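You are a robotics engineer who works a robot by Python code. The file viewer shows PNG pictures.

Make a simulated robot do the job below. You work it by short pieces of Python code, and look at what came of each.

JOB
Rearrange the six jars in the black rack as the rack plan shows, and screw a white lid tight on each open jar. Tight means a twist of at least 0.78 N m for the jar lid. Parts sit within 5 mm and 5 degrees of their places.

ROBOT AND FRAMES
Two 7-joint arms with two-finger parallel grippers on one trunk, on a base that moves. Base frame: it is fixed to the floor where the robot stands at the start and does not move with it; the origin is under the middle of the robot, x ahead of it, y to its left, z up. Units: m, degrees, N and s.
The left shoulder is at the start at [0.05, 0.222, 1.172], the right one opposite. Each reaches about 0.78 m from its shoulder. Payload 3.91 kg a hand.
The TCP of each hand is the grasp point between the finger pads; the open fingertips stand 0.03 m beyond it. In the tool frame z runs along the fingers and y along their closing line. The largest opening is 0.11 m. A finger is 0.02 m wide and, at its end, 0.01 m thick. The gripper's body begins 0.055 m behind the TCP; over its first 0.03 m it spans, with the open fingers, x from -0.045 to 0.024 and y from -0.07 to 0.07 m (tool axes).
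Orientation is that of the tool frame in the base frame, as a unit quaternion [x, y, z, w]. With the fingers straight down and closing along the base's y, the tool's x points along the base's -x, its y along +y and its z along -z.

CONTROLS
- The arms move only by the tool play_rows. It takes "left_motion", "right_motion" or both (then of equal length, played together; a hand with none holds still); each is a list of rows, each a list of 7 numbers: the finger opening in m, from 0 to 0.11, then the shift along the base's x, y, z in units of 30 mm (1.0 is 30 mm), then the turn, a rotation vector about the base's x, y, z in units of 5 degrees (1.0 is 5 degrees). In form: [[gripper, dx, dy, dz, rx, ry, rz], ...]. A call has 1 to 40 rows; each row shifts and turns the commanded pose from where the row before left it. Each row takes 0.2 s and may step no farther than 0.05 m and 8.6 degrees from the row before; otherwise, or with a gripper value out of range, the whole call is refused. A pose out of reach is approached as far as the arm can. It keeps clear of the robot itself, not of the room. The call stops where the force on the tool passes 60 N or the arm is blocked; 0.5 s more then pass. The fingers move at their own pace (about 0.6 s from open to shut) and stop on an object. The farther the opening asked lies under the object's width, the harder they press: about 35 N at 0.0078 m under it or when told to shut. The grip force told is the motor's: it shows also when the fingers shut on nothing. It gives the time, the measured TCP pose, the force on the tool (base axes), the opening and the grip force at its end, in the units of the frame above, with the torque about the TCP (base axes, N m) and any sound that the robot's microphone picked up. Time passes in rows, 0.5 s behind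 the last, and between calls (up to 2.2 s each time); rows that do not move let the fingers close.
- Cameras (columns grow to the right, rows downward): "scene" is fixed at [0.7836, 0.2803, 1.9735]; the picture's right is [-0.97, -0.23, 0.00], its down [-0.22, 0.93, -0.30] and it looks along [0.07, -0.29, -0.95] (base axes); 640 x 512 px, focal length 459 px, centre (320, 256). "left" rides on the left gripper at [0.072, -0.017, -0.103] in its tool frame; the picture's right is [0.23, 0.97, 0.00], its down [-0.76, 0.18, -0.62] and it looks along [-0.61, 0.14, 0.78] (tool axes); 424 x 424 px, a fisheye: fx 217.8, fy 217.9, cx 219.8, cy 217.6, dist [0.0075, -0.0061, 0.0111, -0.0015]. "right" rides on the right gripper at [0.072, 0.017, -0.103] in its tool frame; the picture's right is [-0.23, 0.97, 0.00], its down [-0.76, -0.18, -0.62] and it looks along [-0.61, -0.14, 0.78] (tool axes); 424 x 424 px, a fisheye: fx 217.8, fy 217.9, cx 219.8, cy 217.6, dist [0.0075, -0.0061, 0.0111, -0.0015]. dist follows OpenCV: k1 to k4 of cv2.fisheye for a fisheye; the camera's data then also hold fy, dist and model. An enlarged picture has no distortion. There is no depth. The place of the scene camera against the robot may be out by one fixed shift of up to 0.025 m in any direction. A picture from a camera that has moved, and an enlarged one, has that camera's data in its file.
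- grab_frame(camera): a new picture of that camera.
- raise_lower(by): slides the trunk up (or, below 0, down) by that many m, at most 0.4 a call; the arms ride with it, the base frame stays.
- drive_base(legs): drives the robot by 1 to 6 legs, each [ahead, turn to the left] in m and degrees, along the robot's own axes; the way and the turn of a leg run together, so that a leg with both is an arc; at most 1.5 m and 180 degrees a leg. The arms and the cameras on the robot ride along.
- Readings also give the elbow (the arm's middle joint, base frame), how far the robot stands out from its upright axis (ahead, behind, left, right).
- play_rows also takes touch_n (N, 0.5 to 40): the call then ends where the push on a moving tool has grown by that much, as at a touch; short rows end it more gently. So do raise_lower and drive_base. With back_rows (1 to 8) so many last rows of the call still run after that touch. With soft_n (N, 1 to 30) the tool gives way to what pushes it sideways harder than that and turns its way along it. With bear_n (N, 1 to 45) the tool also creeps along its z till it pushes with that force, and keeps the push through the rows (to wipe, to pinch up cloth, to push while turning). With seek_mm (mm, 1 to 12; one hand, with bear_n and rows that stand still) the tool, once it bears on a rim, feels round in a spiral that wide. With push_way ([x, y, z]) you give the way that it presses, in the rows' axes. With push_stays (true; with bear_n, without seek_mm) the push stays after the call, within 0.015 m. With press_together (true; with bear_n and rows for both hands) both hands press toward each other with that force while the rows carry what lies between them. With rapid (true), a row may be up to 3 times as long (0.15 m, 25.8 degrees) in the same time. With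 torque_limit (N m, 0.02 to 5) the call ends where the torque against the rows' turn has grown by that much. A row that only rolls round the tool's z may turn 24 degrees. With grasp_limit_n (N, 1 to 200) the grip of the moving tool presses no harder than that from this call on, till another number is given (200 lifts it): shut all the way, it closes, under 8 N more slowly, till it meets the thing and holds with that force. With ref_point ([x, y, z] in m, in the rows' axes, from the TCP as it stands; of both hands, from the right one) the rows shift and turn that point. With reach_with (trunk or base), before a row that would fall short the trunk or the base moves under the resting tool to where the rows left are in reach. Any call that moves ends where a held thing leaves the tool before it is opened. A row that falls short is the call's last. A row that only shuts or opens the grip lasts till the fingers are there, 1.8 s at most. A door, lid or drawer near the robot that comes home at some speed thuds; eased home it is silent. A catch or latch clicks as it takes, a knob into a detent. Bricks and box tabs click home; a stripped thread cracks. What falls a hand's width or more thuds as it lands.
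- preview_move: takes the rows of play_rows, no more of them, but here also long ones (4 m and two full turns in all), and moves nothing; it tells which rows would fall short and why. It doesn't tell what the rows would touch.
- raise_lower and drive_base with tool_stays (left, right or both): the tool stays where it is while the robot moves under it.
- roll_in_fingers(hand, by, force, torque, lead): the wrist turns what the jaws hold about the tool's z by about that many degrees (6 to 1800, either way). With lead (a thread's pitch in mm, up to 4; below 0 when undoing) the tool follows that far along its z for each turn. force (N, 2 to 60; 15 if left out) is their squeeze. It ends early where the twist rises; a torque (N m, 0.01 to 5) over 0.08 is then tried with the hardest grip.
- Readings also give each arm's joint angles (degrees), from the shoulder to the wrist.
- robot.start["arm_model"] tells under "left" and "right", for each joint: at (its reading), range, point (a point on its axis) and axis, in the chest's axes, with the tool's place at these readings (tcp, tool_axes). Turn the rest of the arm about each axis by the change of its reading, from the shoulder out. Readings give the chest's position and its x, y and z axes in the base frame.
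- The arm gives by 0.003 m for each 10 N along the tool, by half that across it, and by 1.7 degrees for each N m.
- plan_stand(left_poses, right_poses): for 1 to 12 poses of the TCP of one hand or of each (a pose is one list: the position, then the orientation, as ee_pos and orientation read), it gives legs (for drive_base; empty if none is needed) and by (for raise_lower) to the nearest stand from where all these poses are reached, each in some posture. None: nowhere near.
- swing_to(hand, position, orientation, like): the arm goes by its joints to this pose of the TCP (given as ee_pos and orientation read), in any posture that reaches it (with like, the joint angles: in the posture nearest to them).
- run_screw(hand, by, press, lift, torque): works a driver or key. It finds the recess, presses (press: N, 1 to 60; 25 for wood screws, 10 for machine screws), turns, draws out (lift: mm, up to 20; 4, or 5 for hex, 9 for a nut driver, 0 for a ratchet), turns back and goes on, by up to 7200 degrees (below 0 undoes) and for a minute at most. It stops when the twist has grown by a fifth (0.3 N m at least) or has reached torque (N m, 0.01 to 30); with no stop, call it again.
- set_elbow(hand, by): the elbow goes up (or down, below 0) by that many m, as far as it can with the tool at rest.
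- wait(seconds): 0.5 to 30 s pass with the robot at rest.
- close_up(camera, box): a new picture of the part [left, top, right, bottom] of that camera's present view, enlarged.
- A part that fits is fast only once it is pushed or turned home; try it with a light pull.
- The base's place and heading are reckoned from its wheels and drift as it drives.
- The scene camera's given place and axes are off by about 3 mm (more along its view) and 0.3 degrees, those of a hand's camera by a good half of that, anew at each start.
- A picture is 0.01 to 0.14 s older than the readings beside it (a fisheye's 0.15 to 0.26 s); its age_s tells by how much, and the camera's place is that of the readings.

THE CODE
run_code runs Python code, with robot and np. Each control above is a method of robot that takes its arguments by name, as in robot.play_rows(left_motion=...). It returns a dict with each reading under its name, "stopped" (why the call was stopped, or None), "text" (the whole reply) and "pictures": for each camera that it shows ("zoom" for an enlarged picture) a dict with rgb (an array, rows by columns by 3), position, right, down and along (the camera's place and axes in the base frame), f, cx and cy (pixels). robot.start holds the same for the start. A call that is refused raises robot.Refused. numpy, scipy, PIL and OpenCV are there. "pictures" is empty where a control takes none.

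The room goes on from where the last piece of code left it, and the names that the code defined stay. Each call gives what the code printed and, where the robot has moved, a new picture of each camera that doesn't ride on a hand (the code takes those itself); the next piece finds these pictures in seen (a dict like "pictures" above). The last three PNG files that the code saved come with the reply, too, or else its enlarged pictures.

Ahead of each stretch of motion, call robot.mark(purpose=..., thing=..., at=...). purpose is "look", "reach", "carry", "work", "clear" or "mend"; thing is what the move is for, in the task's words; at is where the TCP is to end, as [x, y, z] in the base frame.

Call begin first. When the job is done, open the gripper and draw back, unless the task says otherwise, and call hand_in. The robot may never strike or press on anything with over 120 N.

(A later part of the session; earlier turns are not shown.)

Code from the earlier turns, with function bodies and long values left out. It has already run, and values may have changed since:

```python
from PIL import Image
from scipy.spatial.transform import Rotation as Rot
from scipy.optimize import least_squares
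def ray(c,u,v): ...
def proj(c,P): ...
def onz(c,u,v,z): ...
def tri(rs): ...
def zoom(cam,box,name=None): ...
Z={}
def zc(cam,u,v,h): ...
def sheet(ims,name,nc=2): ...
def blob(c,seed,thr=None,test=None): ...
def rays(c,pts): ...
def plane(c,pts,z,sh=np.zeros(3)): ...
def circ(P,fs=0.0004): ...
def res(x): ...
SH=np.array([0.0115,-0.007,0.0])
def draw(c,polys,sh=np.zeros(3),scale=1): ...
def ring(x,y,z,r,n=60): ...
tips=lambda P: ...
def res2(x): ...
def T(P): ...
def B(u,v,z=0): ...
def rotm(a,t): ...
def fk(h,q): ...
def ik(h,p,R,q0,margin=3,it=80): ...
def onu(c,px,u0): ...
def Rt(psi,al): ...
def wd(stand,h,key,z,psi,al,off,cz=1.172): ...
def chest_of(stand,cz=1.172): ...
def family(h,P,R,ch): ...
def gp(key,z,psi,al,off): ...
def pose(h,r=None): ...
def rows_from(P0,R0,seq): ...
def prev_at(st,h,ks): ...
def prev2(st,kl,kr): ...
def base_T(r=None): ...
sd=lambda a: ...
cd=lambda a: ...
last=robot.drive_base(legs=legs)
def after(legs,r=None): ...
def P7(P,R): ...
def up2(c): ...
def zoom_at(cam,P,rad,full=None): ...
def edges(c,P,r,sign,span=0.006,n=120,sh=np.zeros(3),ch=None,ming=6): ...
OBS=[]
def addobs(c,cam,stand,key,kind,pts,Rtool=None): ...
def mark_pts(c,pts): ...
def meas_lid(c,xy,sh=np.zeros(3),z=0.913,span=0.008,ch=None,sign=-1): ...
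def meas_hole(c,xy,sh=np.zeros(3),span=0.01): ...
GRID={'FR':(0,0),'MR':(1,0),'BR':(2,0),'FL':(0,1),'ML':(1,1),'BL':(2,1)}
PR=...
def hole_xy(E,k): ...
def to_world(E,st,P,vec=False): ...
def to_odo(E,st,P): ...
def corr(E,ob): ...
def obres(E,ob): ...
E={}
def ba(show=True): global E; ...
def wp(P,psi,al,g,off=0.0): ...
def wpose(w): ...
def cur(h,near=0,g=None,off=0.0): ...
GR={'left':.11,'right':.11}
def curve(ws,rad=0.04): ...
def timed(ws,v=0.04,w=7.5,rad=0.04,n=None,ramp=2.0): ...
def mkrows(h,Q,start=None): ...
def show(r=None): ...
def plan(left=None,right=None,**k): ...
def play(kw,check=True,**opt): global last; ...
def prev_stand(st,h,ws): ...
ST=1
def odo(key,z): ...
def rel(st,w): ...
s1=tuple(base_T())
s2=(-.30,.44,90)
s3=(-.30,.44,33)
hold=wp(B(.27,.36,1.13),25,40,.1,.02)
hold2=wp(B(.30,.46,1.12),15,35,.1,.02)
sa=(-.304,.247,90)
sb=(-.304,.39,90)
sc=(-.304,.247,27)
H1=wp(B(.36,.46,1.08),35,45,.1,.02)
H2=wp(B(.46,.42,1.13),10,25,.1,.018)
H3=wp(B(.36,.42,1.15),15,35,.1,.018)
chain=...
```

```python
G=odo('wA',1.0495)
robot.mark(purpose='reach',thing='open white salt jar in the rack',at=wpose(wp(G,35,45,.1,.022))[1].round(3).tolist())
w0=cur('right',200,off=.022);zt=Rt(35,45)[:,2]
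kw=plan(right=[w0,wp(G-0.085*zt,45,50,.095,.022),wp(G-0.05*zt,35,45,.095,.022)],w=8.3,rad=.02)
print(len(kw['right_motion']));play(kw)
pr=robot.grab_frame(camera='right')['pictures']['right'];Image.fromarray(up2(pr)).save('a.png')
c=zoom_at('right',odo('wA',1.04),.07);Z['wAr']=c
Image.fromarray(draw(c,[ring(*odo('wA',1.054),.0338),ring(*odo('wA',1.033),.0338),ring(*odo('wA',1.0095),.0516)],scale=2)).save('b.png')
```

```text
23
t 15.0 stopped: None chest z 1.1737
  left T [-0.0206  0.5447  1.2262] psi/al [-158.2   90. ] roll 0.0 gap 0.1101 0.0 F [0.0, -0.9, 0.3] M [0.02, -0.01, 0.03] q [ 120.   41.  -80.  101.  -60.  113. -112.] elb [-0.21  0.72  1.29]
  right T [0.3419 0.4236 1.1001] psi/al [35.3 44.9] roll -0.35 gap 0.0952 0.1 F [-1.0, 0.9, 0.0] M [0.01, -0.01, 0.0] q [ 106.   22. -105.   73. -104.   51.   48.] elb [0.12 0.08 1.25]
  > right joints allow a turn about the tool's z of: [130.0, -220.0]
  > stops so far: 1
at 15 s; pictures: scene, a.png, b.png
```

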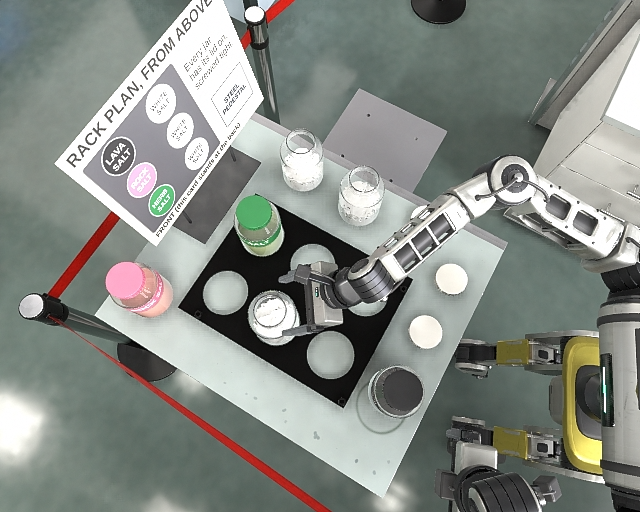

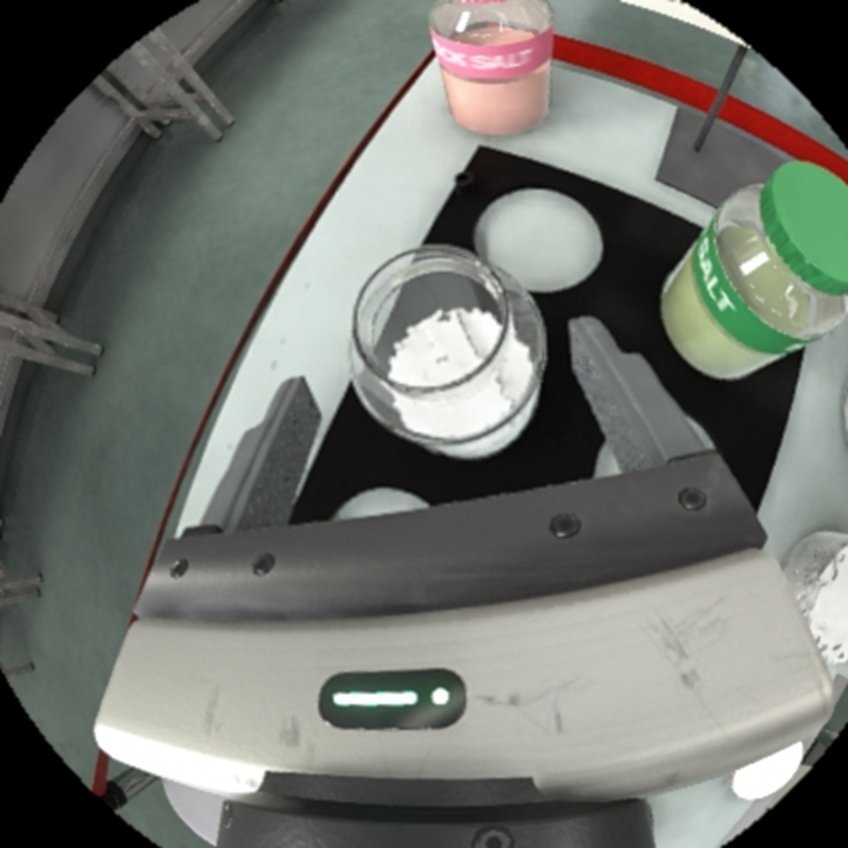

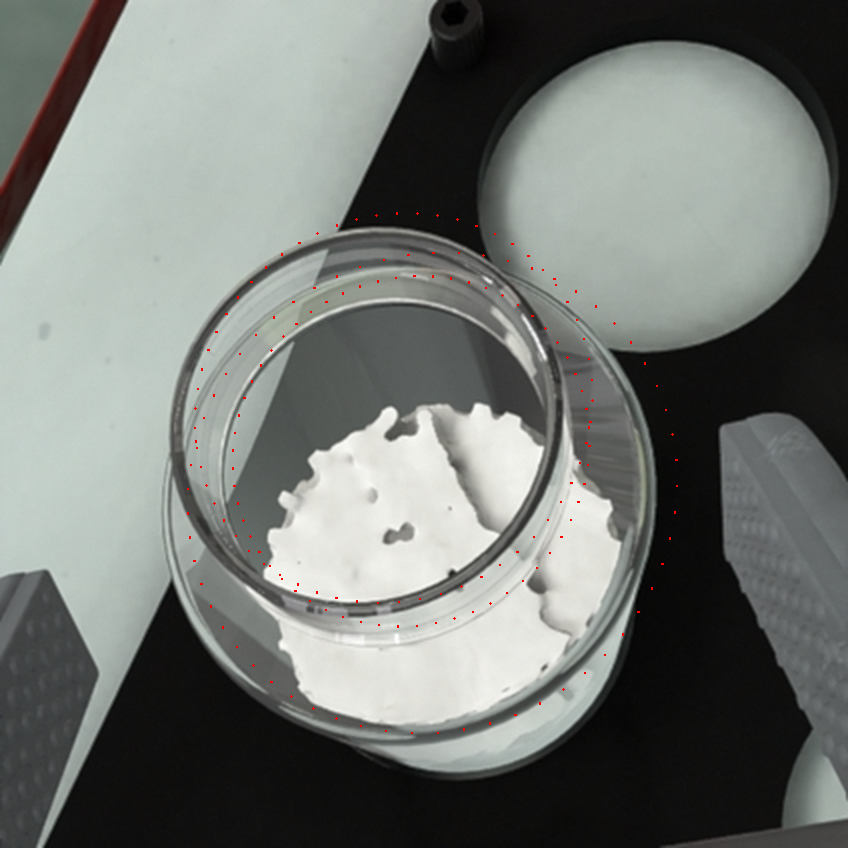

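```python
ZP=(0.8972,0.9072)
def fitc(P,r=None):
    P=P[:,:2]
    if r is None: s=least_squares(lambda x:np.linalg.norm(P-x[:2],axis=1)-x[2],[*P.mean(0),.035])
    else: s=least_squares(lambda x:np.linalg.norm(P-x[:2],axis=1)-r,P.mean(0))
    return s.x,float(np.sqrt((s.fun**2).mean())*1000)
h2=lambda L:(np.array(L,float)+.5)/2-.5
rim=h2([(169,430),(185,345),(240,270),(310,235),(375,227),(450,243),(520,293),(565,400),(549,490),(490,565),(420,606),(345,619),(260,594),(195,530)])
for zz in(1.05,1.054,1.058):print(zz,fitc(plane(Z['wAr'],rim,zz)))
shd=h2([(163,510),(200,635),(290,718),(400,746),(520,718),(610,640),(657,490),(625,365),(560,297)])
for zz in(1.005,1.0095,1.014):print(zz,fitc(plane(Z['wAr'],shd,zz)))
print(odo('wA',0))
addobs(Z['wAr'],'right',1,'wA','rim',rim);OBS[-1]['sig']=.0004
ims=[]
c=zoom_at('right',odo('BL',.905),.07);x,pts=meas_hole(c,odo('BL',0)[:2]);print('BL',x,x[:2]-odo('BL',0)[:2]);addobs(c,'right',1,'BL','hole',pts);ims.append(mark_pts(c,pts))
c=zoom_at('right',odo('green',1.05),.05);x,pts=meas_lid(c,odo('green',0)[:2],z=1.06,ch=[-1,1,0]);print('green',x,x[:2]-odo('green',0)[:2]);ims.append(mark_pts(c,pts))
def tipsP(h,g=None):
    P,R=pose(h);g=(g or last[h+'_finger_gap'])/2
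    return np.array([P+R@[a,b,.03] for a in(-.01,.01) for b in(-g-.01,-g,g,g+.01)])
c=zoom('right',[130,140,320,230]);ims.append(draw(c,[tipsP('right')]))
sheet(ims,'a.png',3)
c=zoom('scene',[255,260,340,345]);Z['rh2']=c;Image.fromarray(draw(c,[to_world(E,1,tipsP('right'))],SH,2)).save('b.png')
ba()
```

```text
1.05 (array([0.9267, 0.1295, 0.0349]), 0.47591569006794887)
1.054 (array([0.9252, 0.1284, 0.0341]), 0.4648735626881703)
1.058 (array([0.9237, 0.1274, 0.0333]), 0.453831435308407)
1.005 (array([0.9271, 0.1288, 0.0537]), 0.3247732869241076)
1.0095 (array([0.9258, 0.1279, 0.0525]), 0.3180507487863168)
1.014 (array([0.9244, 0.127 , 0.0514]), 0.3113282106484931)
[0.9279 0.1238 0.    ]
BL [1.0617 0.0859 0.054 ] [-0.0035  0.0044]
green [ 1.013  -0.0693  0.0374] [-0.0036  0.0047]
L1 [ 0.6334 -0.2004] [0.9 0.5]
L2 [ 0.5509 -0.0658] [0.7 0.5]
L3 [0.5898 0.0717] [0.8 0.8]
lava [0.6412 0.2191] [1.1 1.4]
pink [1.2314 0.1371] [2.8 1.7]
green [ 1.0163 -0.0673] [2.  1.1]
wA [0.9271 0.1298] [1.7 1.3]
wB [ 0.961  -0.2586] [1.9 1. ]
wC [ 0.8031 -0.1999] [1.4 0.8]
rack [0.7425 0.0148] [1.2 0.8]
ang [-0.2952] [2.]
pitch [0.1434 0.1634] [0.5 0.6]
zl [0.9136] [1.6]
rl [0.0377] [0.1]
zp [0.8979 0.9079] [1.7 1.6]
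rh [0.054] [0.2]
ztop [1.0617] [1.4]
zrim [1.0568] [1.2]
rn [0.0335] [0.2]
scene_t [ 0.0076 -0.008  -0.0081] [2.1 2.5 2.7]
scene_r [0.0014 0.0009 0.0042] [1.9 1.6 2. ]
left_t [-0.001   0.0004  0.001 ] [1.  1.1 1. ]
left_r [ 0.0001  0.0018 -0.0014] [1.2 1.1 1.6]
right_t [0.001  0.0016 0.0004] [0.7 0.6 1. ]
right_r [-0.0002 -0.0006 -0.003 ] [1.  1.  1.6]
st1 [ 0.0014  0.0036 -0.0001] [1.  0.9 1.3]
cost 42.229637955377854 [('s', 'lava', 0.41), ('l', 'lava', 0.46), ('r', 'wA', 0.46)]
at 15 s; pictures: a.png, b.png
```

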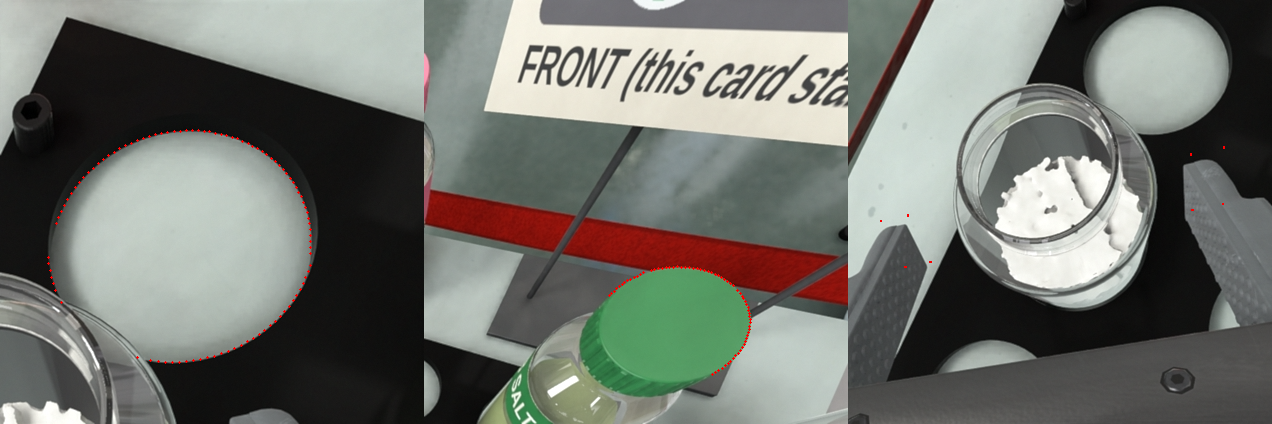

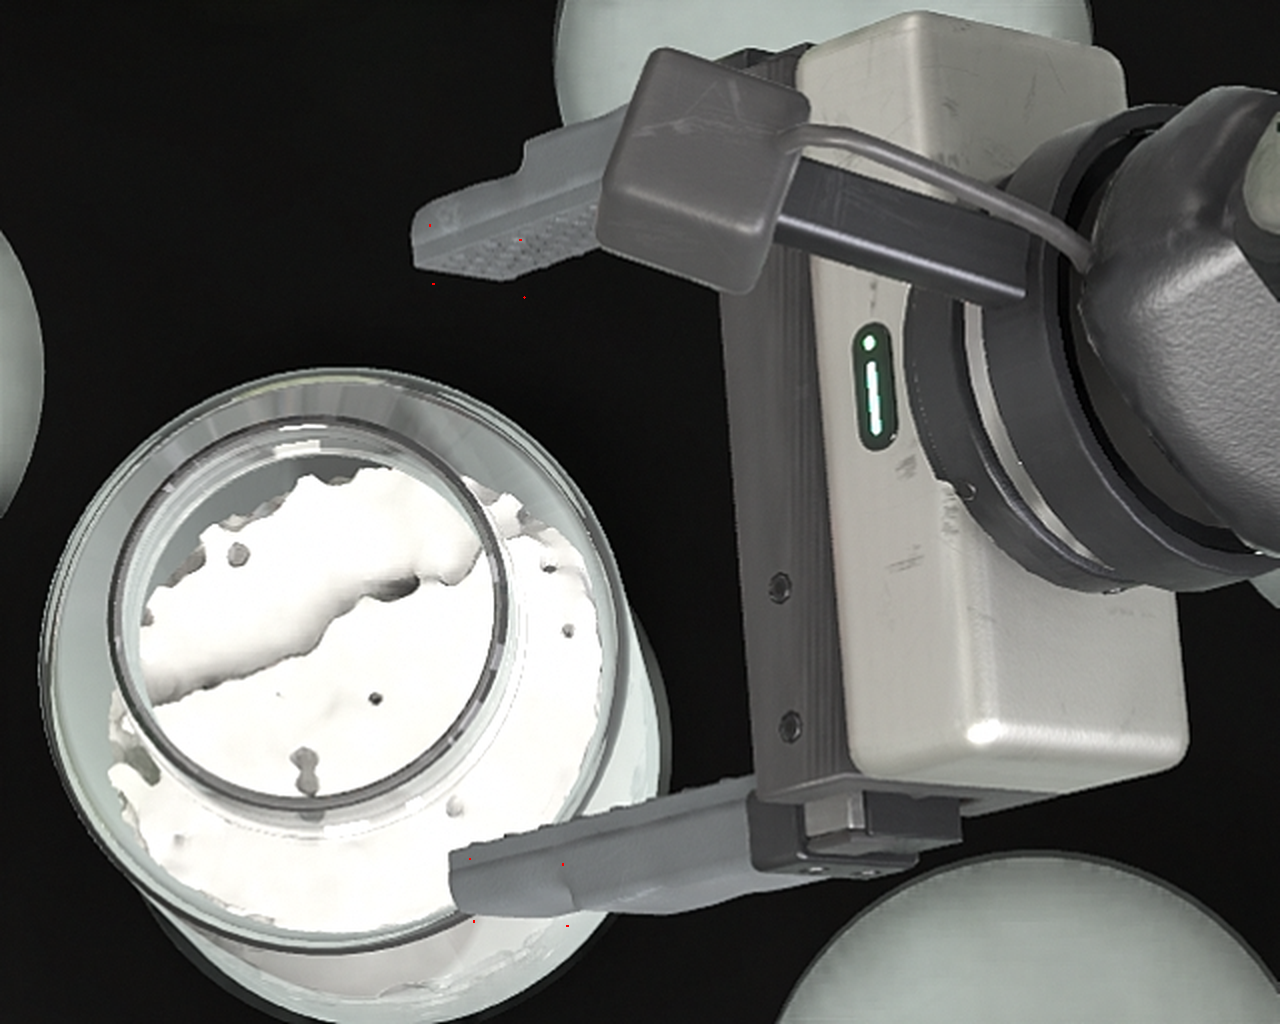

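```python
ca=zoom('right',[115,162,185,232]);cb=zoom('right',[255,135,325,205])
cc=zoom('left',[100,135,170,205]);cd_=zoom('left',[260,162,330,232])
def big(c,s=2): return np.array(Image.fromarray(c['rgb']).resize((c['rgb'].shape[1]*s,c['rgb'].shape[0]*s),Image.LANCZOS))
sheet([draw(ca,[tipsP('right')]),draw(cb,[tipsP('right')]),draw(cc,[tipsP('left')]),draw(cd_,[tipsP('left')])],'a.png')
```

```text
at 15 s; pictures: a.png
```

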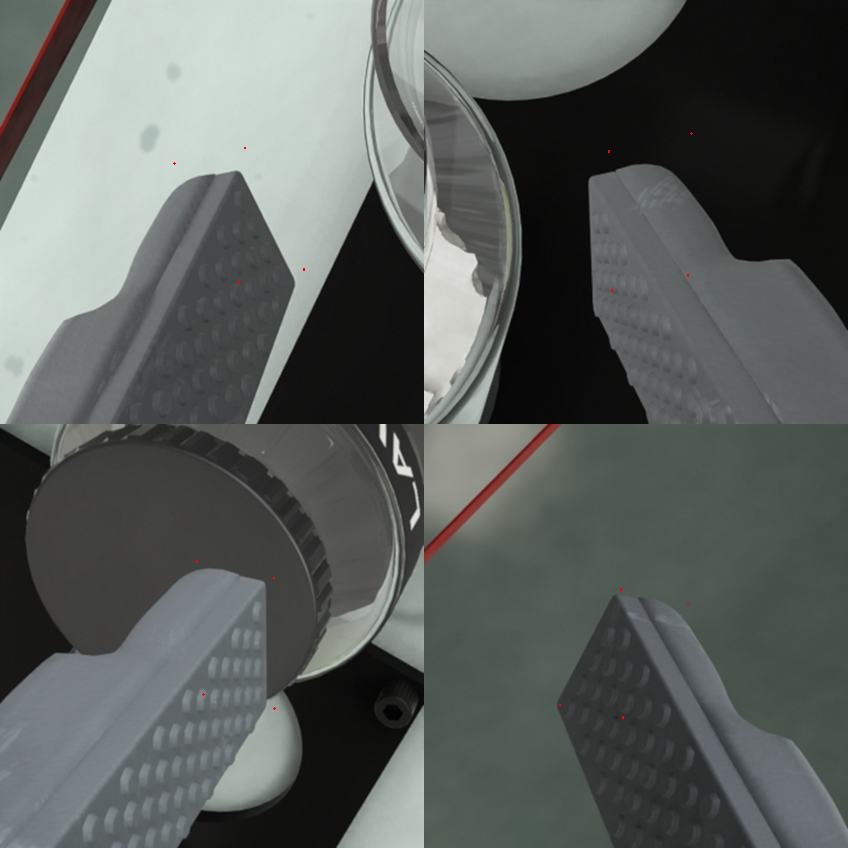

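```python
PR['tip']=([.0097,.0003,.0297],.0004)
for h in('left','right'): PR[h+'_t']=([0,0,0],.002);PR[h+'_r']=([0,0,0],.0035)
_obres=obres
def obres(E,ob):
    if ob['kind']!='tip': return _obres(E,ob)
    t=E['tip'];X=np.array([ob['P']+ob['Rh']@[a*t[0],b*(ob['g']/2+t[1]),t[2]] for a,b in ob['ab']])
    if ob['cam']=='scene': o,D=corr(E,ob);X=to_world(E,ob['stand'],X)
    else: R=ob['R'];o=ob['o']+R@E[ob['cam']+'_t'];D=Rot.from_rotvec(R@E[ob['cam']+'_r']).apply(ob['D'])
    X=X-o;return (X-D*(X*D).sum(1)[:,None]).ravel()
def addtip(c,cam,stand,h,pts,ab,ps=None,g=None,sig=.0003):
    addobs(c,cam,stand,'tip','tip',pts);P,R=ps or pose(h);OBS[-1].update(P=P,Rh=R,ab=ab,g=g or last[h+'_finger_gap'],sig=sig)
addtip(ca,'right',1,'right',[(239,170),(295,284)],[(1,-1),(-1,-1)])
addtip(cb,'right',1,'right',[(588-424,177),(594-424,315)],[(1,1),(-1,1)])
addtip(cc,'left',1,'left',[(265,580-424),(266,704-424)],[(1,-1),(-1,-1)])
addtip(cd_,'left',1,'left',[(618-424,593-424),(557-424,706-424)],[(1,1),(-1,1)])
addtip(Z['rh2'],'scene',1,'right',h2([(415,267),(507,281),(451,851)]),[(1,1),(-1,1),(1,-1)],sig=.0006)
addtip(Z['lf'],'scene',0,'left',[(363,61),(339,423)],[(-1,-1),(-1,1)],ps=pose('left',robot.start),g=.11,sig=.0008)
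ba()
print(odo('wA',0),odo('ML',0),odo('FR',0))
```

```text
L1 [ 0.6317 -0.2003] [0.6 0.4]
L2 [ 0.5491 -0.0656] [0.4 0.3]
L3 [0.5879 0.0718] [0.4 0.3]
lava [0.6391 0.2191] [0.6 0.5]
pink [1.2318 0.1368] [1.1 1.1]
green [ 1.0156 -0.0681] [0.8 0.8]
wA [0.9263 0.1298] [0.7 0.7]
wB [ 0.9598 -0.2587] [0.9 0.9]
wC [ 0.8018 -0.2001] [0.7 0.7]
rack [0.741 0.015] [0.6 0.5]
ang [-0.295] [1.4]
pitch [0.1438 0.1638] [0.2 0.3]
zl [0.9157] [0.7]
rl [0.0377] [0.1]
zp [0.8996 0.9096] [0.8 0.8]
rh [0.0541] [0.1]
ztop [1.0632] [0.9]
zrim [1.0596] [0.8]
rn [0.0335] [0.1]
scene_t [ 0.0068 -0.0119 -0.0024] [1.5 1.4 1.1]
scene_r [0.0059 0.0014 0.0043] [1.3 1.4 1.3]
left_t [ 0.0001  0.0009 -0.0007] [0.3 0.3 0.6]
left_r [ 0.0012  0.0016 -0.0009] [1. 1. 1.]
right_t [ 0.0035  0.0025 -0.0013] [0.3 0.2 0.6]
right_r [ 0.001  -0.0026 -0.002 ] [0.9 0.9 1.1]
st1 [0.0007 0.0041 0.0018] [0.5 0.6 1.1]
tip [0.0099 0.0003 0.0295] [0.1 0.2 0.4]
cost 63.69090896562504 [('l', 'lava', 0.46), ('r', 'wA', 0.45), ('s', 'tip', 0.77)]
[0.9257 0.1256 0.    ] [0.9256 0.1257 0.    ] [0.7402 0.0112 0.    ]
at 15 s; pictures: none, as the robot has not moved
```

```python
ZP=tuple(E['zp'])
def cal(c,cam):
    "camera with my corrections, in the odometry frame of the present stand"
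    c=dict(c)
    if cam=='scene':
        Rr=Rot.from_rotvec(E['scene_r']).as_matrix();c['position']=to_odo(E,ST,c['position']+E['scene_t']);Rr=rotm([0,0,1],-E['st%d'%ST][2])@Rr
    else:
        R=pose(cam)[1];c['position']=c['position']+R@E[cam+'_t'];Rr=Rot.from_rotvec(R@E[cam+'_r']).as_matrix()
    for k in('right','down','along'): c[k]=Rr@c[k]
    return c
def still(g,n): return [[g,0,0,0,0,0,0] for _ in range(n)]
G=odo('wA',1.055)
kw=plan(right=[cur('right',35,off=.022),wp(G,35,45,.082,.022)],v=.025)
kw['right_motion']+=still(.082,1)+still(0.0,3)
play(kw)
c=zoom_at('right',odo('wA',1.04),.07)
Image.fromarray(draw(cal(c,'right'),[ring(*odo('wA',1.0596),.0335),ring(*odo('wA',1.0386),.0335),ring(*odo('wA',1.015),.0516)],scale=2)).save('b.png');Z['wAg']=c
```

```text
t 17.0 stopped: None chest z 1.1737
  left T [-0.0207  0.5447  1.2261] psi/al [-158.2   90. ] roll 0.0 gap 0.1101 0.0 F [0.1, -0.1, 1.0] M [0.01, 0.01, 0.02] q [ 120.   41.  -80.  101.  -60.  113. -112.] elb [-0.22  0.72  1.29]
  right T [0.3702 0.4478 1.0721] psi/al [34.7 44.9] roll 0.06 gap 0.0665 34.6 F [1.6, -0.8, 1.9] M [-0.05, -0.04, 0.01] q [ 101.   15. -105.   60. -103.   48.   42.] elb [0.12 0.12 1.22]
  > right joints allow a turn about the tool's z of: [130.0, -210.0]
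  > stops so far: 1
at 17 s; pictures: scene, b.png
```

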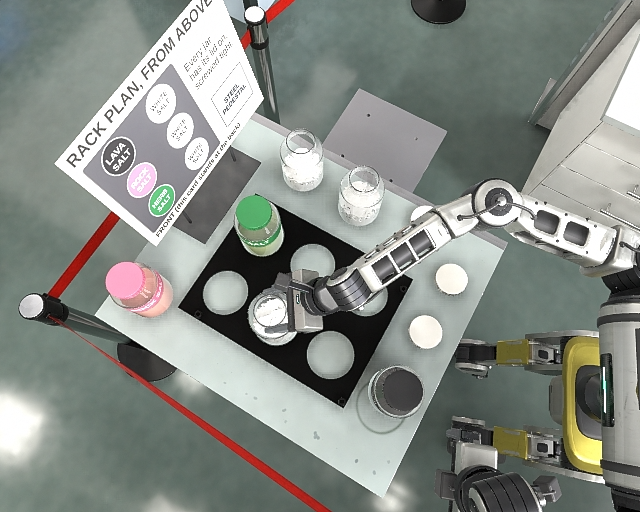

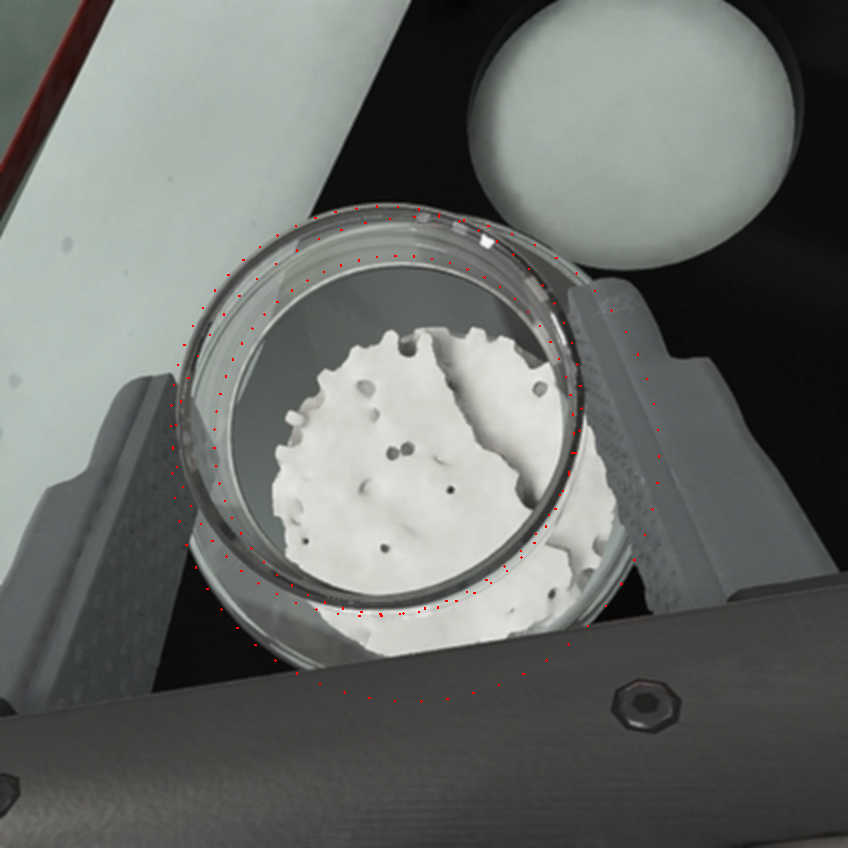

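```python
wg=cur('right',35,g=0.0,off=.022);d=odo('FR',0)-odo('wA',0)
robot.mark(purpose='carry',thing='open white salt jar to the front right hole',at=(pose('right')[0]+d).round(3).tolist())
def sh(w,d=(0,0,0),dz=0,psi=None,al=None,g=None):
    w=w.copy();w[:3]+=d;w[2]+=dz
    if psi is not None:w[3]=psi
    if al is not None:w[4]=al
    if g is not None:w[5]=g
    return w
play(plan(right=[wg,sh(wg,dz=.033)],v=.015))
if not last['stopped'] and last['right_finger_gap']>.063 and -20<last['right_wrist_force'][2]<-2:
    w1=cur('right',35,off=.022)
    play(plan(right=[w1,sh(w1,d),sh(wg,d,dz=.018)],v=.03,rad=.02))
c=zoom_at('scene',np.r_[hole_xy(E,'FR'),.95],.1);Z['s']=c
Image.fromarray(draw(cal(c,'scene'),[ring(*odo('FR',.9096),.0541),ring(*odo('FR',.9176),.0516)],scale=2)).save('a.png')
c=zoom_at('right',odo('FR',1.06),.07)
Image.fromarray(draw(cal(c,'right'),[ring(*odo('FR',1.0776),.0335),ring(*odo('FR',1.033),.0516)],scale=2)).save('b.png')
```

```text
t 19.0 stopped: None chest z 1.1724
  left T [-0.0209  0.5452  1.2253] psi/al [-158.2   89.9] roll 0.0 gap 0.1101 0.1 F [-0.4, 0.3, 0.3] M [-0.03, -0.03, 0.01] q [ 120.   41.  -80.  101.  -60.  113. -112.] elb [-0.22  0.72  1.29]
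  right T [0.3691 0.447  1.1029] psi/al [34.8 45.2] roll 0.17 gap 0.0666 35.0 F [-0.5, -0.6, -9.0] M [-0.04, 0.11, 0.02] q [ 104.   14. -103.   59. -100.   51.   39.] elb [0.12 0.12 1.24]
  > right joints allow a turn about the tool's z of: [130.0, -210.0]
  > stops so far: 1
t 21.5 stopped: None chest z 1.1724
  left T [-0.0212  0.5448  1.2254] psi/al [-158.2   90. ] roll 0.0 gap 0.1101 0.0 F [0.5, 1.0, 0.8] M [0.0, -0.01, -0.01] q [ 120.   41.  -80.  101.  -60.  113. -112.] elb [-0.22  0.72  1.29]
  right T [0.2261 0.2819 1.091 ] psi/al [34.8 44.9] roll -0.05 gap 0.0666 34.6 F [0.0, 0.7, -7.2] M [-0.03, 0.1, 0.02] q [ 116.   53. -109.  121. -116.   60.   65.] elb [ 0.08 -0.08  1.25]
  > right joints allow a turn about the tool's z of: [110.0, -250.0]
  > stops so far: 1
at 21 s; pictures: scene, a.png, b.png
```

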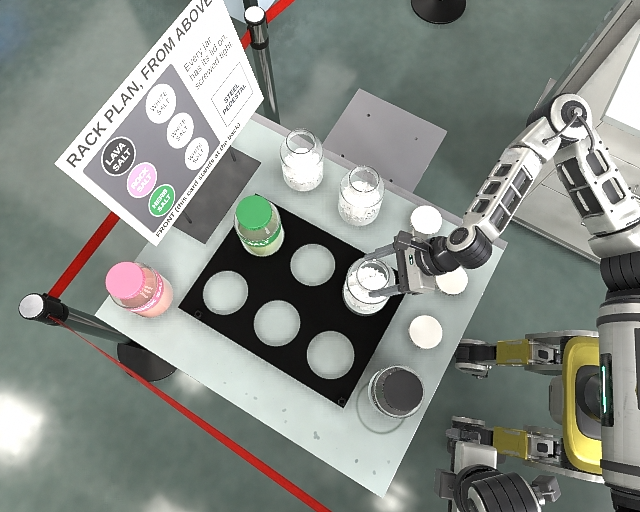

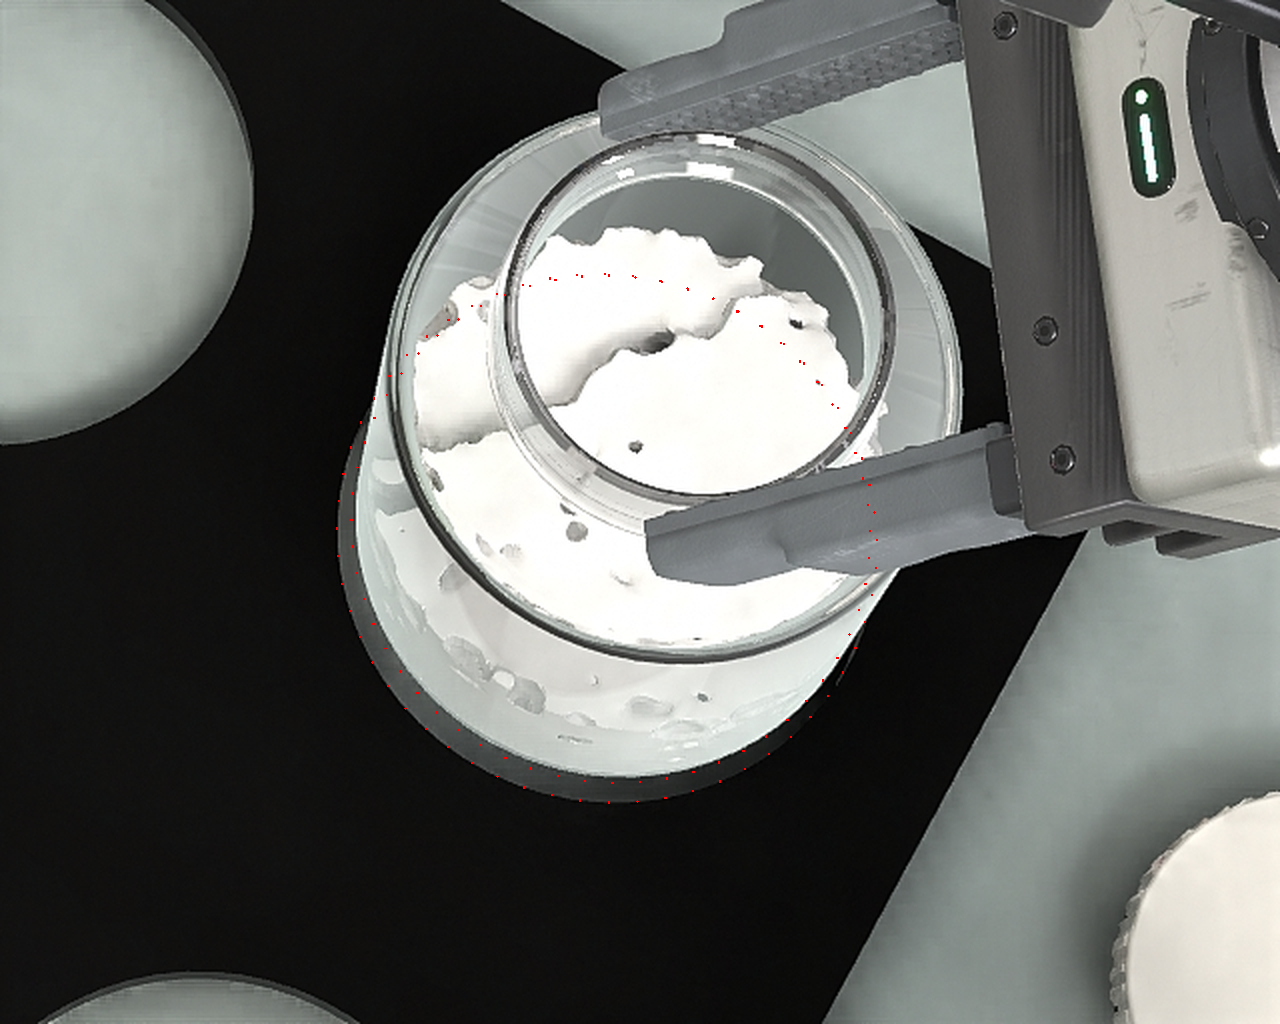

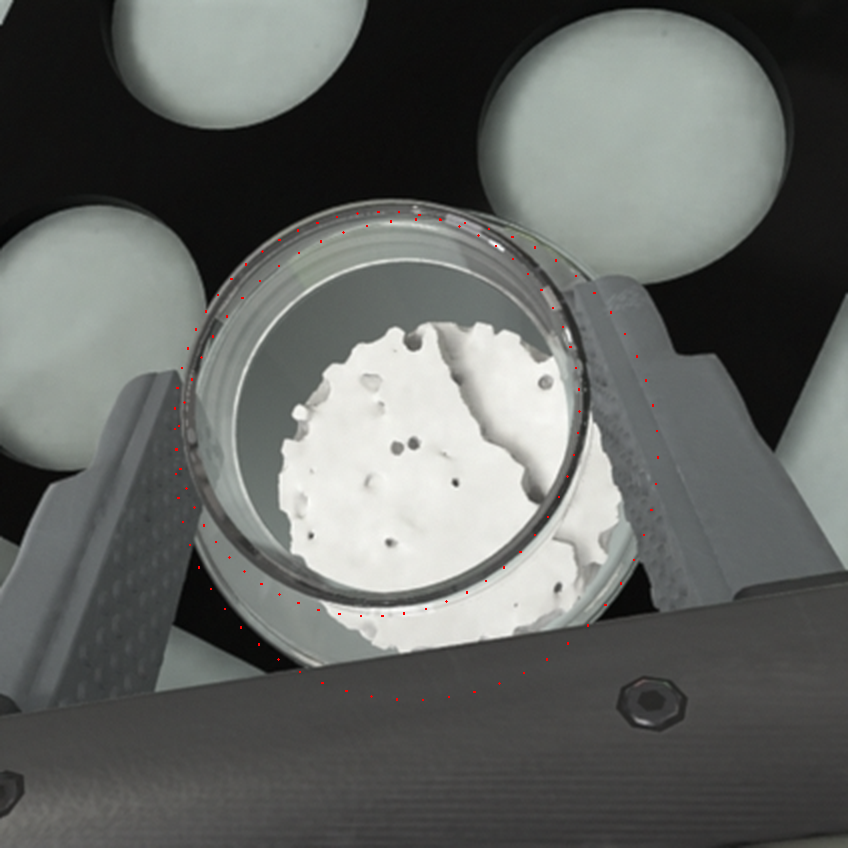

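```python
def look(cam,keys,name='c.png',add=True):
    full=robot.grab_frame(camera=cam)['pictures'][cam];ims=[]
    for k in keys:
        lid=k not in GRID
        P=odo(k,E['zl'][0] if lid else .905)
        c=zoom_at(cam,P,.055 if lid else .07,full);cc_=cal(c,cam)
        try: x,pts=meas_lid(cc_,P[:2],z=E['zl'][0]) if lid else meas_hole(cc_,P[:2])
        except Exception as e: print(k,'failed',e);continue
        good=len(pts)>40 and abs(x[2]-(E['rl'] if lid else E['rh'])[0])<.0012
        print(cam,k,'offset mm',((x[:2]-P[:2])*1000).round(1),'r',x[2].round(4),len(pts),good);ims.append(mark_pts(c,pts))
        if add and good: addobs(c,cam,ST,k,'lid' if lid else 'hole',pts)
    if name and ims: sheet(ims,name,3)
look('right',['MR','ML','FL'])
print('rim',fitc(plane(cal(c,'right'),h2([(181,412),(395,198),(594,395),(380,608),(243,262),(245,560),(530,548)]),1.0596+.0185)),odo('FR',0))
print('bottom',fitc(plane(cal(Z['s'],'scene'),h2([(356,520),(375,615),(440,707),(530,762),(620,776),(720,757),(800,708)]),.8996+.0185)))
ba(False);print(odo('FR',0),E['right_t'],E['zp'])
```

```text
right MR offset mm [ 2.2 -1.5] r 0.0542 90 True
right ML offset mm [ 2.2 -1.2] r 0.0542 110 True
right FL offset mm [ 1.8 -1.5] r 0.0541 81 True
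rim (array([0.742 , 0.0097, 0.034 ]), 0.13908099691531253) [0.7402 0.0112 0.    ]
bottom (array([0.7397, 0.01  , 0.0516]), 0.19844938771689227)
cost 77.14494185665505 [('l', 'lava', 0.47), ('r', 'wA', 0.45), ('s', 'tip', 0.81)]
[0.7407 0.0107 0.    ] [ 0.0035  0.0025 -0.0012] [0.8993 0.9093]
at 21 s; pictures: c.png
```

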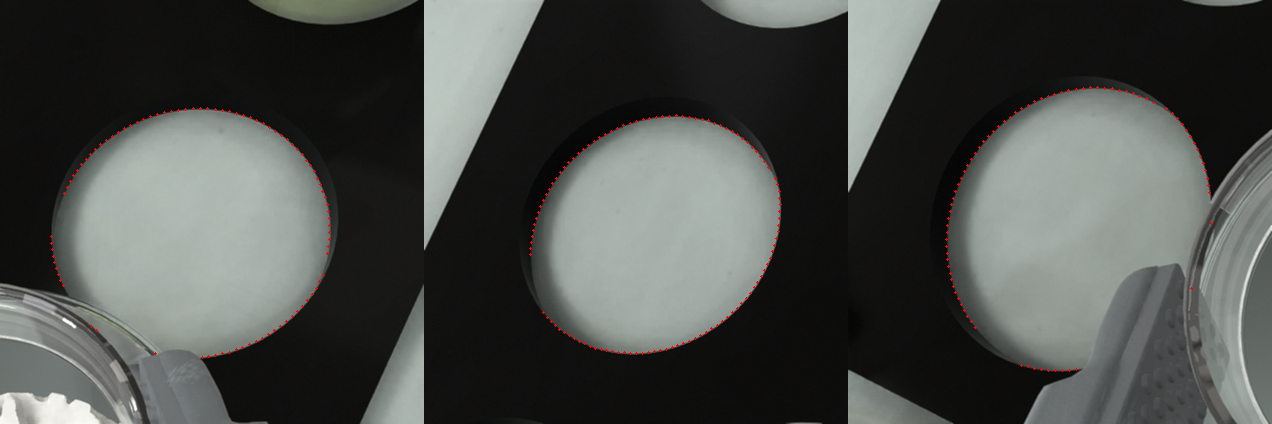

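```python
for k in list(PR):
    if k[0]=='v': PR[k]=([0,0,0],.0008 if k[-1]=='t' else .0015)
_ba=ba
def ba(show=True):
    for ob in OBS:
        if ob['cam']!='scene':
            k='v%s%.1f'%(ob['cam'],ob['t']);PR.setdefault(k+'t',([0,0,0],.0008));PR.setdefault(k+'r',([0,0,0],.0015))
    _ba(show)
def lower(h,dz,dxy=(0,0),touch=7,step=.004):
    n=int(np.ceil(dz/step));rows=[[GR[h],0,0,-dz/n/.03,0,0,0] for _ in range(n)]
    rows[0][1]=dxy[0]/.03;rows[0][2]=dxy[1]/.03
    return play({h+'_motion':rows},touch_n=touch)
lower('right',.022,(.0003,.0007))
print('height over grasp',cur('right',35,off=.022)[2]-wg[2])
```

```text
t 23.0 stopped: None chest z 1.1725
  left T [-0.0199  0.5462  1.2253] psi/al [-158.2   90. ] roll 0.0 gap 0.1101 0.1 F [-0.6, 0.1, 0.1] M [0.0, -0.01, 0.0] q [ 120.   41.  -80.  101.  -60.  113. -112.] elb [-0.22  0.72  1.29]
  right T [0.2271 0.2849 1.0715] psi/al [35.  44.8] roll 0.17 gap 0.0666 35.2 F [0.4, -0.3, -3.4] M [-0.05, 0.15, 0.01] q [ 113.   53. -110.  122. -121.   58.   68.] elb [ 0.08 -0.08  1.24]
  > right joints allow a turn about the tool's z of: [110.0, -260.0]
  > stops so far: 1
height over grasp -0.0005633827168645134
at 23 s; pictures: scene
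```

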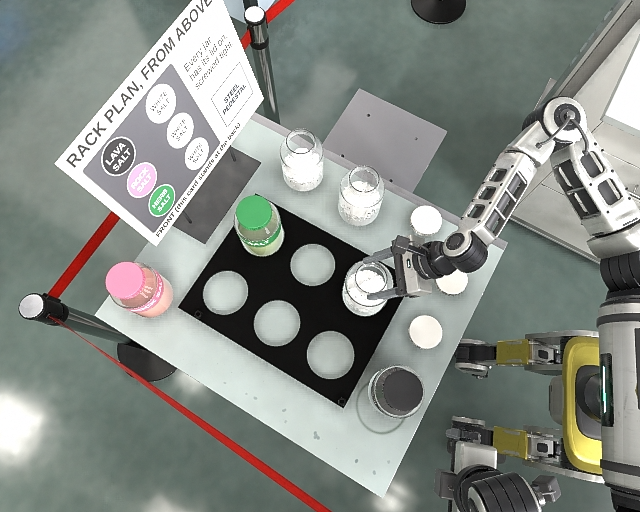

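```python
print(last['robot x, y, heading'],last['chest position'],last['chest axes'])
w0=cur('right',35,g=.09,off=.02);G=odo('lava',1.056)
robot.mark(purpose='clear',thing='open white salt jar',at=(pose('right')[0]+[0,0,.04]).round(3).tolist())
last=robot.play_rows(right_motion=still(.09,1));GR['right']=.09
print(last['robot x, y, heading'],last['chest position'],last['chest axes'],last['right_ee_pos'],last['right_finger_gap'])
robot.mark(purpose='reach',thing='lava salt jar',at=wpose(wp(G,65,45,.1,.02))[1].round(3).tolist())
z0=Rt(35,45)[:,2];z1=Rt(65,45)[:,2]
w0=cur('right',35,off=.02)
play(plan(right=[w0,sh(w0,-0.03*z0,dz=.025,g=.1),wp(G-.04*z1+[0,0,.012],65,45,.1,.02)],rad=.025))
print(last['robot x, y, heading'],last['chest position'],last['chest axes'])
c=zoom_at('right',odo('lava',1.05),.075);Z['r']=c
Image.fromarray(draw(cal(c,'right'),[ring(*odo('lava',1.063),.0377)],scale=2)).save('b.png')
c=zoom_at('scene',np.r_[hole_xy(E,'FR'),.98],.085);Z['s']=c
Image.fromarray(draw(cal(c,'scene'),[ring(*odo('FR',1.0596),.0337)],scale=2)).save('a.png')
```

```text
[0.2155, 0.1329, 4.4] [0.2166, 0.1331, 1.1725] [[0.9968, 0.08, -0.0003], [-0.08, 0.9968, 0.0001], [0.0003, -0.0001, 1.0]]
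[0.2155, 0.1329, 4.4] [0.2156, 0.134, 1.1712] [[0.9968, 0.08, 0.0], [-0.08, 0.9968, 0.0], [0.0, 0.0, 1.0]] [0.7261, 0.0076, 1.0694] 0.0906
t 27.4 stopped: None chest z 1.1717
  left T [-0.0202  0.5462  1.2253] psi/al [-158.2   90. ] roll 0.0 gap 0.1101 0.0 F [-0.1, -0.2, 0.5] M [0.0, -0.02, -0.02] q [ 120.   42.  -81.  101.  -60.  113. -112.] elb [-0.22  0.72  1.3 ]
  right T [0.0644 0.4195 1.1088] psi/al [65.1 45. ] roll 0.15 gap 0.1002 0.0 F [-0.2, 0.0, 0.4] M [0.0, 0.02, -0.04] q [ 115.   31.  -99.  126. -111.   55.   65.] elb [0.11 0.03 1.28]
  > right joints allow a turn about the tool's z of: [150.0, -320.0]
  > stops so far: 1
[0.2155, 0.1329, 4.4] [0.2156, 0.1341, 1.1717] [[0.9968, 0.08, 0.0], [-0.08, 0.9968, 0.0], [0.0, 0.0, 1.0]]
at 27 s; pictures: scene, b.png, a.png
```

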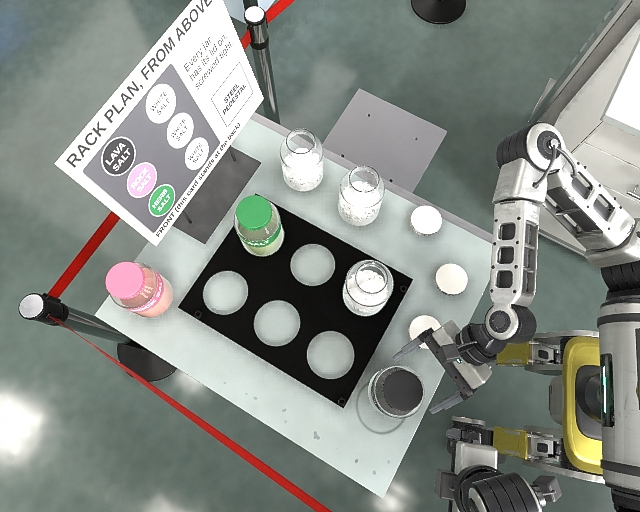

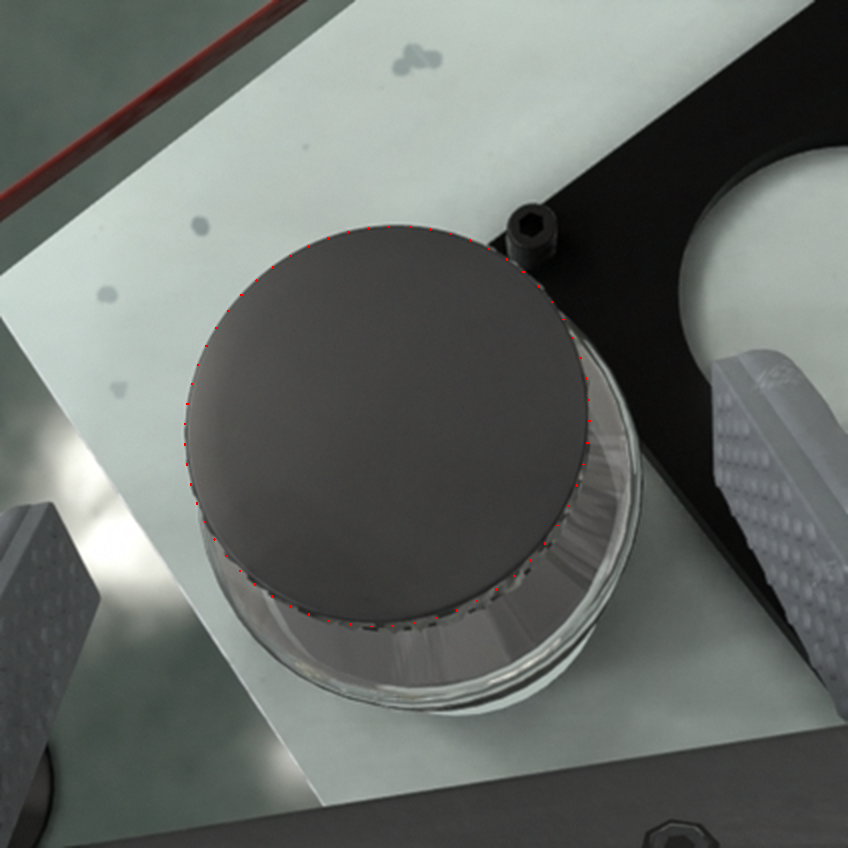

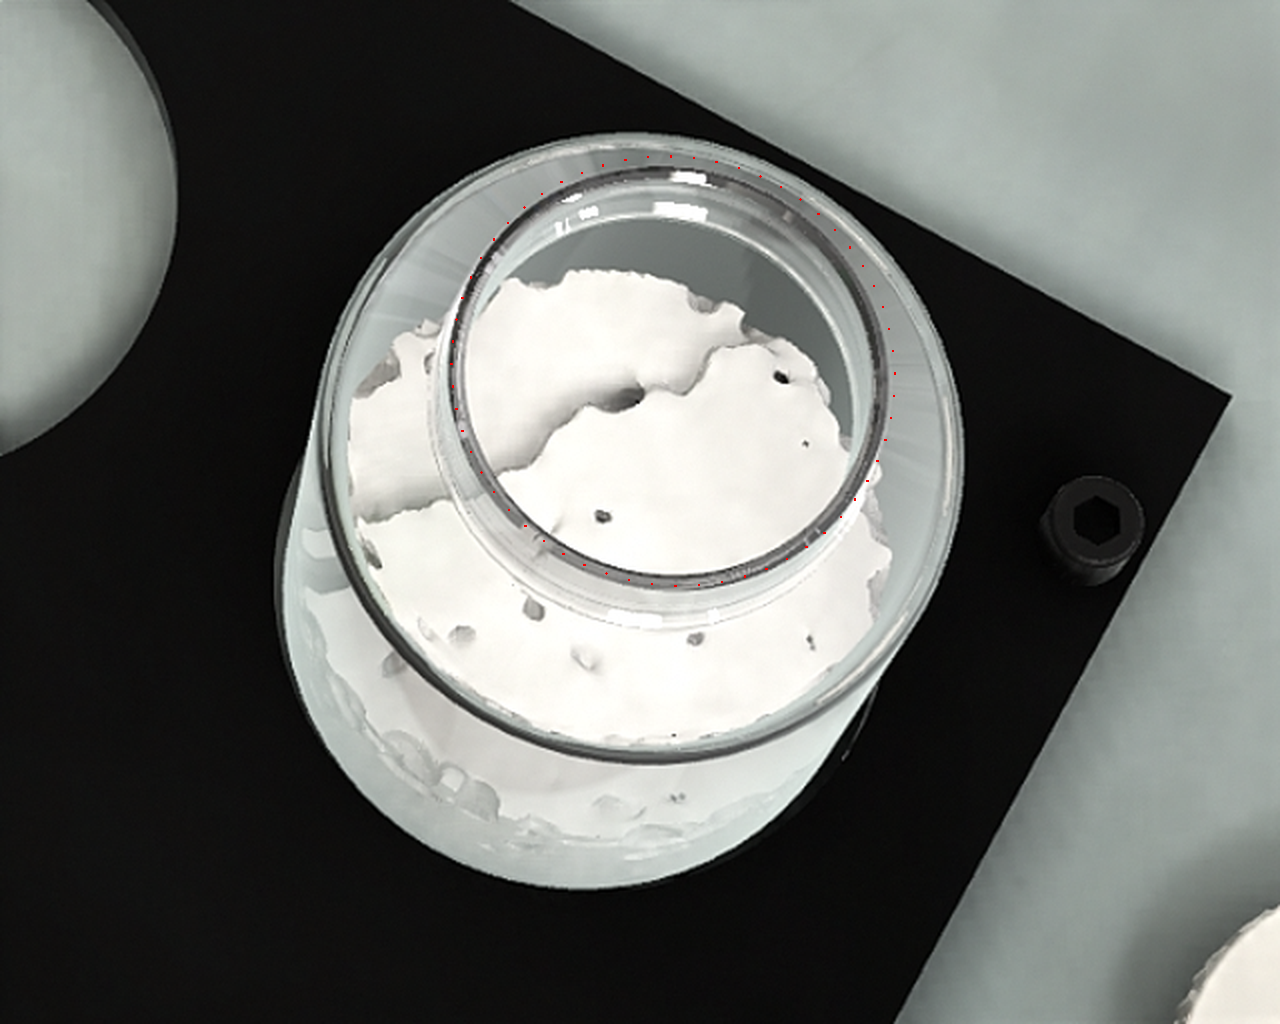

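```python
look('right',['FL','ML'],None)
G=odo('lava',1.0555)
kw=plan(right=[cur('right',65,off=.02),wp(G,65,45,.09,.02)],v=.025)
kw['right_motion']+=still(.09,1)+still(0.0,2)
play(kw)
wg=cur('right',65,off=.02)
assert .072<last['right_finger_gap']<.079
robot.mark(purpose='carry',thing='lava salt jar to the back left hole',at=wpose(wp(odo('BL',1.0555),15,45,0,.02))[1].round(3).tolist())
H1=wp(B(.36,.465,wg[2]+.04),35,wg[4],0,.02)
play(plan(right=[wg,sh(wg,dz=.04),H1],v=.03,rad=.02))
```

```text
right FL offset mm [-0.   0.8] r 0.0542 87 True
right ML offset mm [-0.1  1.4] r 0.0541 119 True
t 29.2 stopped: None chest z 1.1709
  left T [-0.0202  0.5462  1.2253] psi/al [-158.2   90. ] roll 0.0 gap 0.1101 0.2 F [0.4, -0.6, 0.1] M [0.01, 0.02, 0.01] q [ 120.   41.  -80.  101.  -60.  113. -112.] elb [-0.21  0.72  1.29]
  right T [0.0743 0.4425 1.0685] psi/al [65.  44.8] roll -0.04 gap 0.0744 34.8 F [-0.2, 0.6, -0.1] M [-0.03, -0.01, -0.02] q [ 110.   26. -103.  122. -119.   53.   68.] elb [0.12 0.05 1.26]
  > right joints allow a turn about the tool's z of: [160.0, -320.0]
  > stops so far: 1
t 30.7 stopped: stopped in row 5 (right hand): the held thing left the tool; the commanded pose is now the measured one chest z 1.1714
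  left T [-0.0204  0.5462  1.2253] psi/al [-158.2   90. ] roll 0.0 gap 0.1101 0.2 F [-0.1, -0.1, 0.0] M [0.01, 0.0, -0.01] q [ 120.   42.  -81.  101.  -60.  113. -112.] elb [-0.22  0.72  1.3 ]
  right T [0.1432 0.4435 1.1083] psi/al [57.6 44.9] roll -0.33 gap 0.0 24.0 F [-0.3, -0.9, 0.5] M [-0.02, 0.01, 0.03] q [ 113.   28. -102.  111. -109.   53.   59.] elb [0.11 0.05 1.27]
  > right joints allow a turn about the tool's z of: [120.0, -250.0]
  > stops so far: 1
  > stopped in row 5 (right hand): the held thing left the tool; the commanded pose is now the measured one
at 31 s; pictures: scene, 182_zoom.png, 183_zoom.png
```

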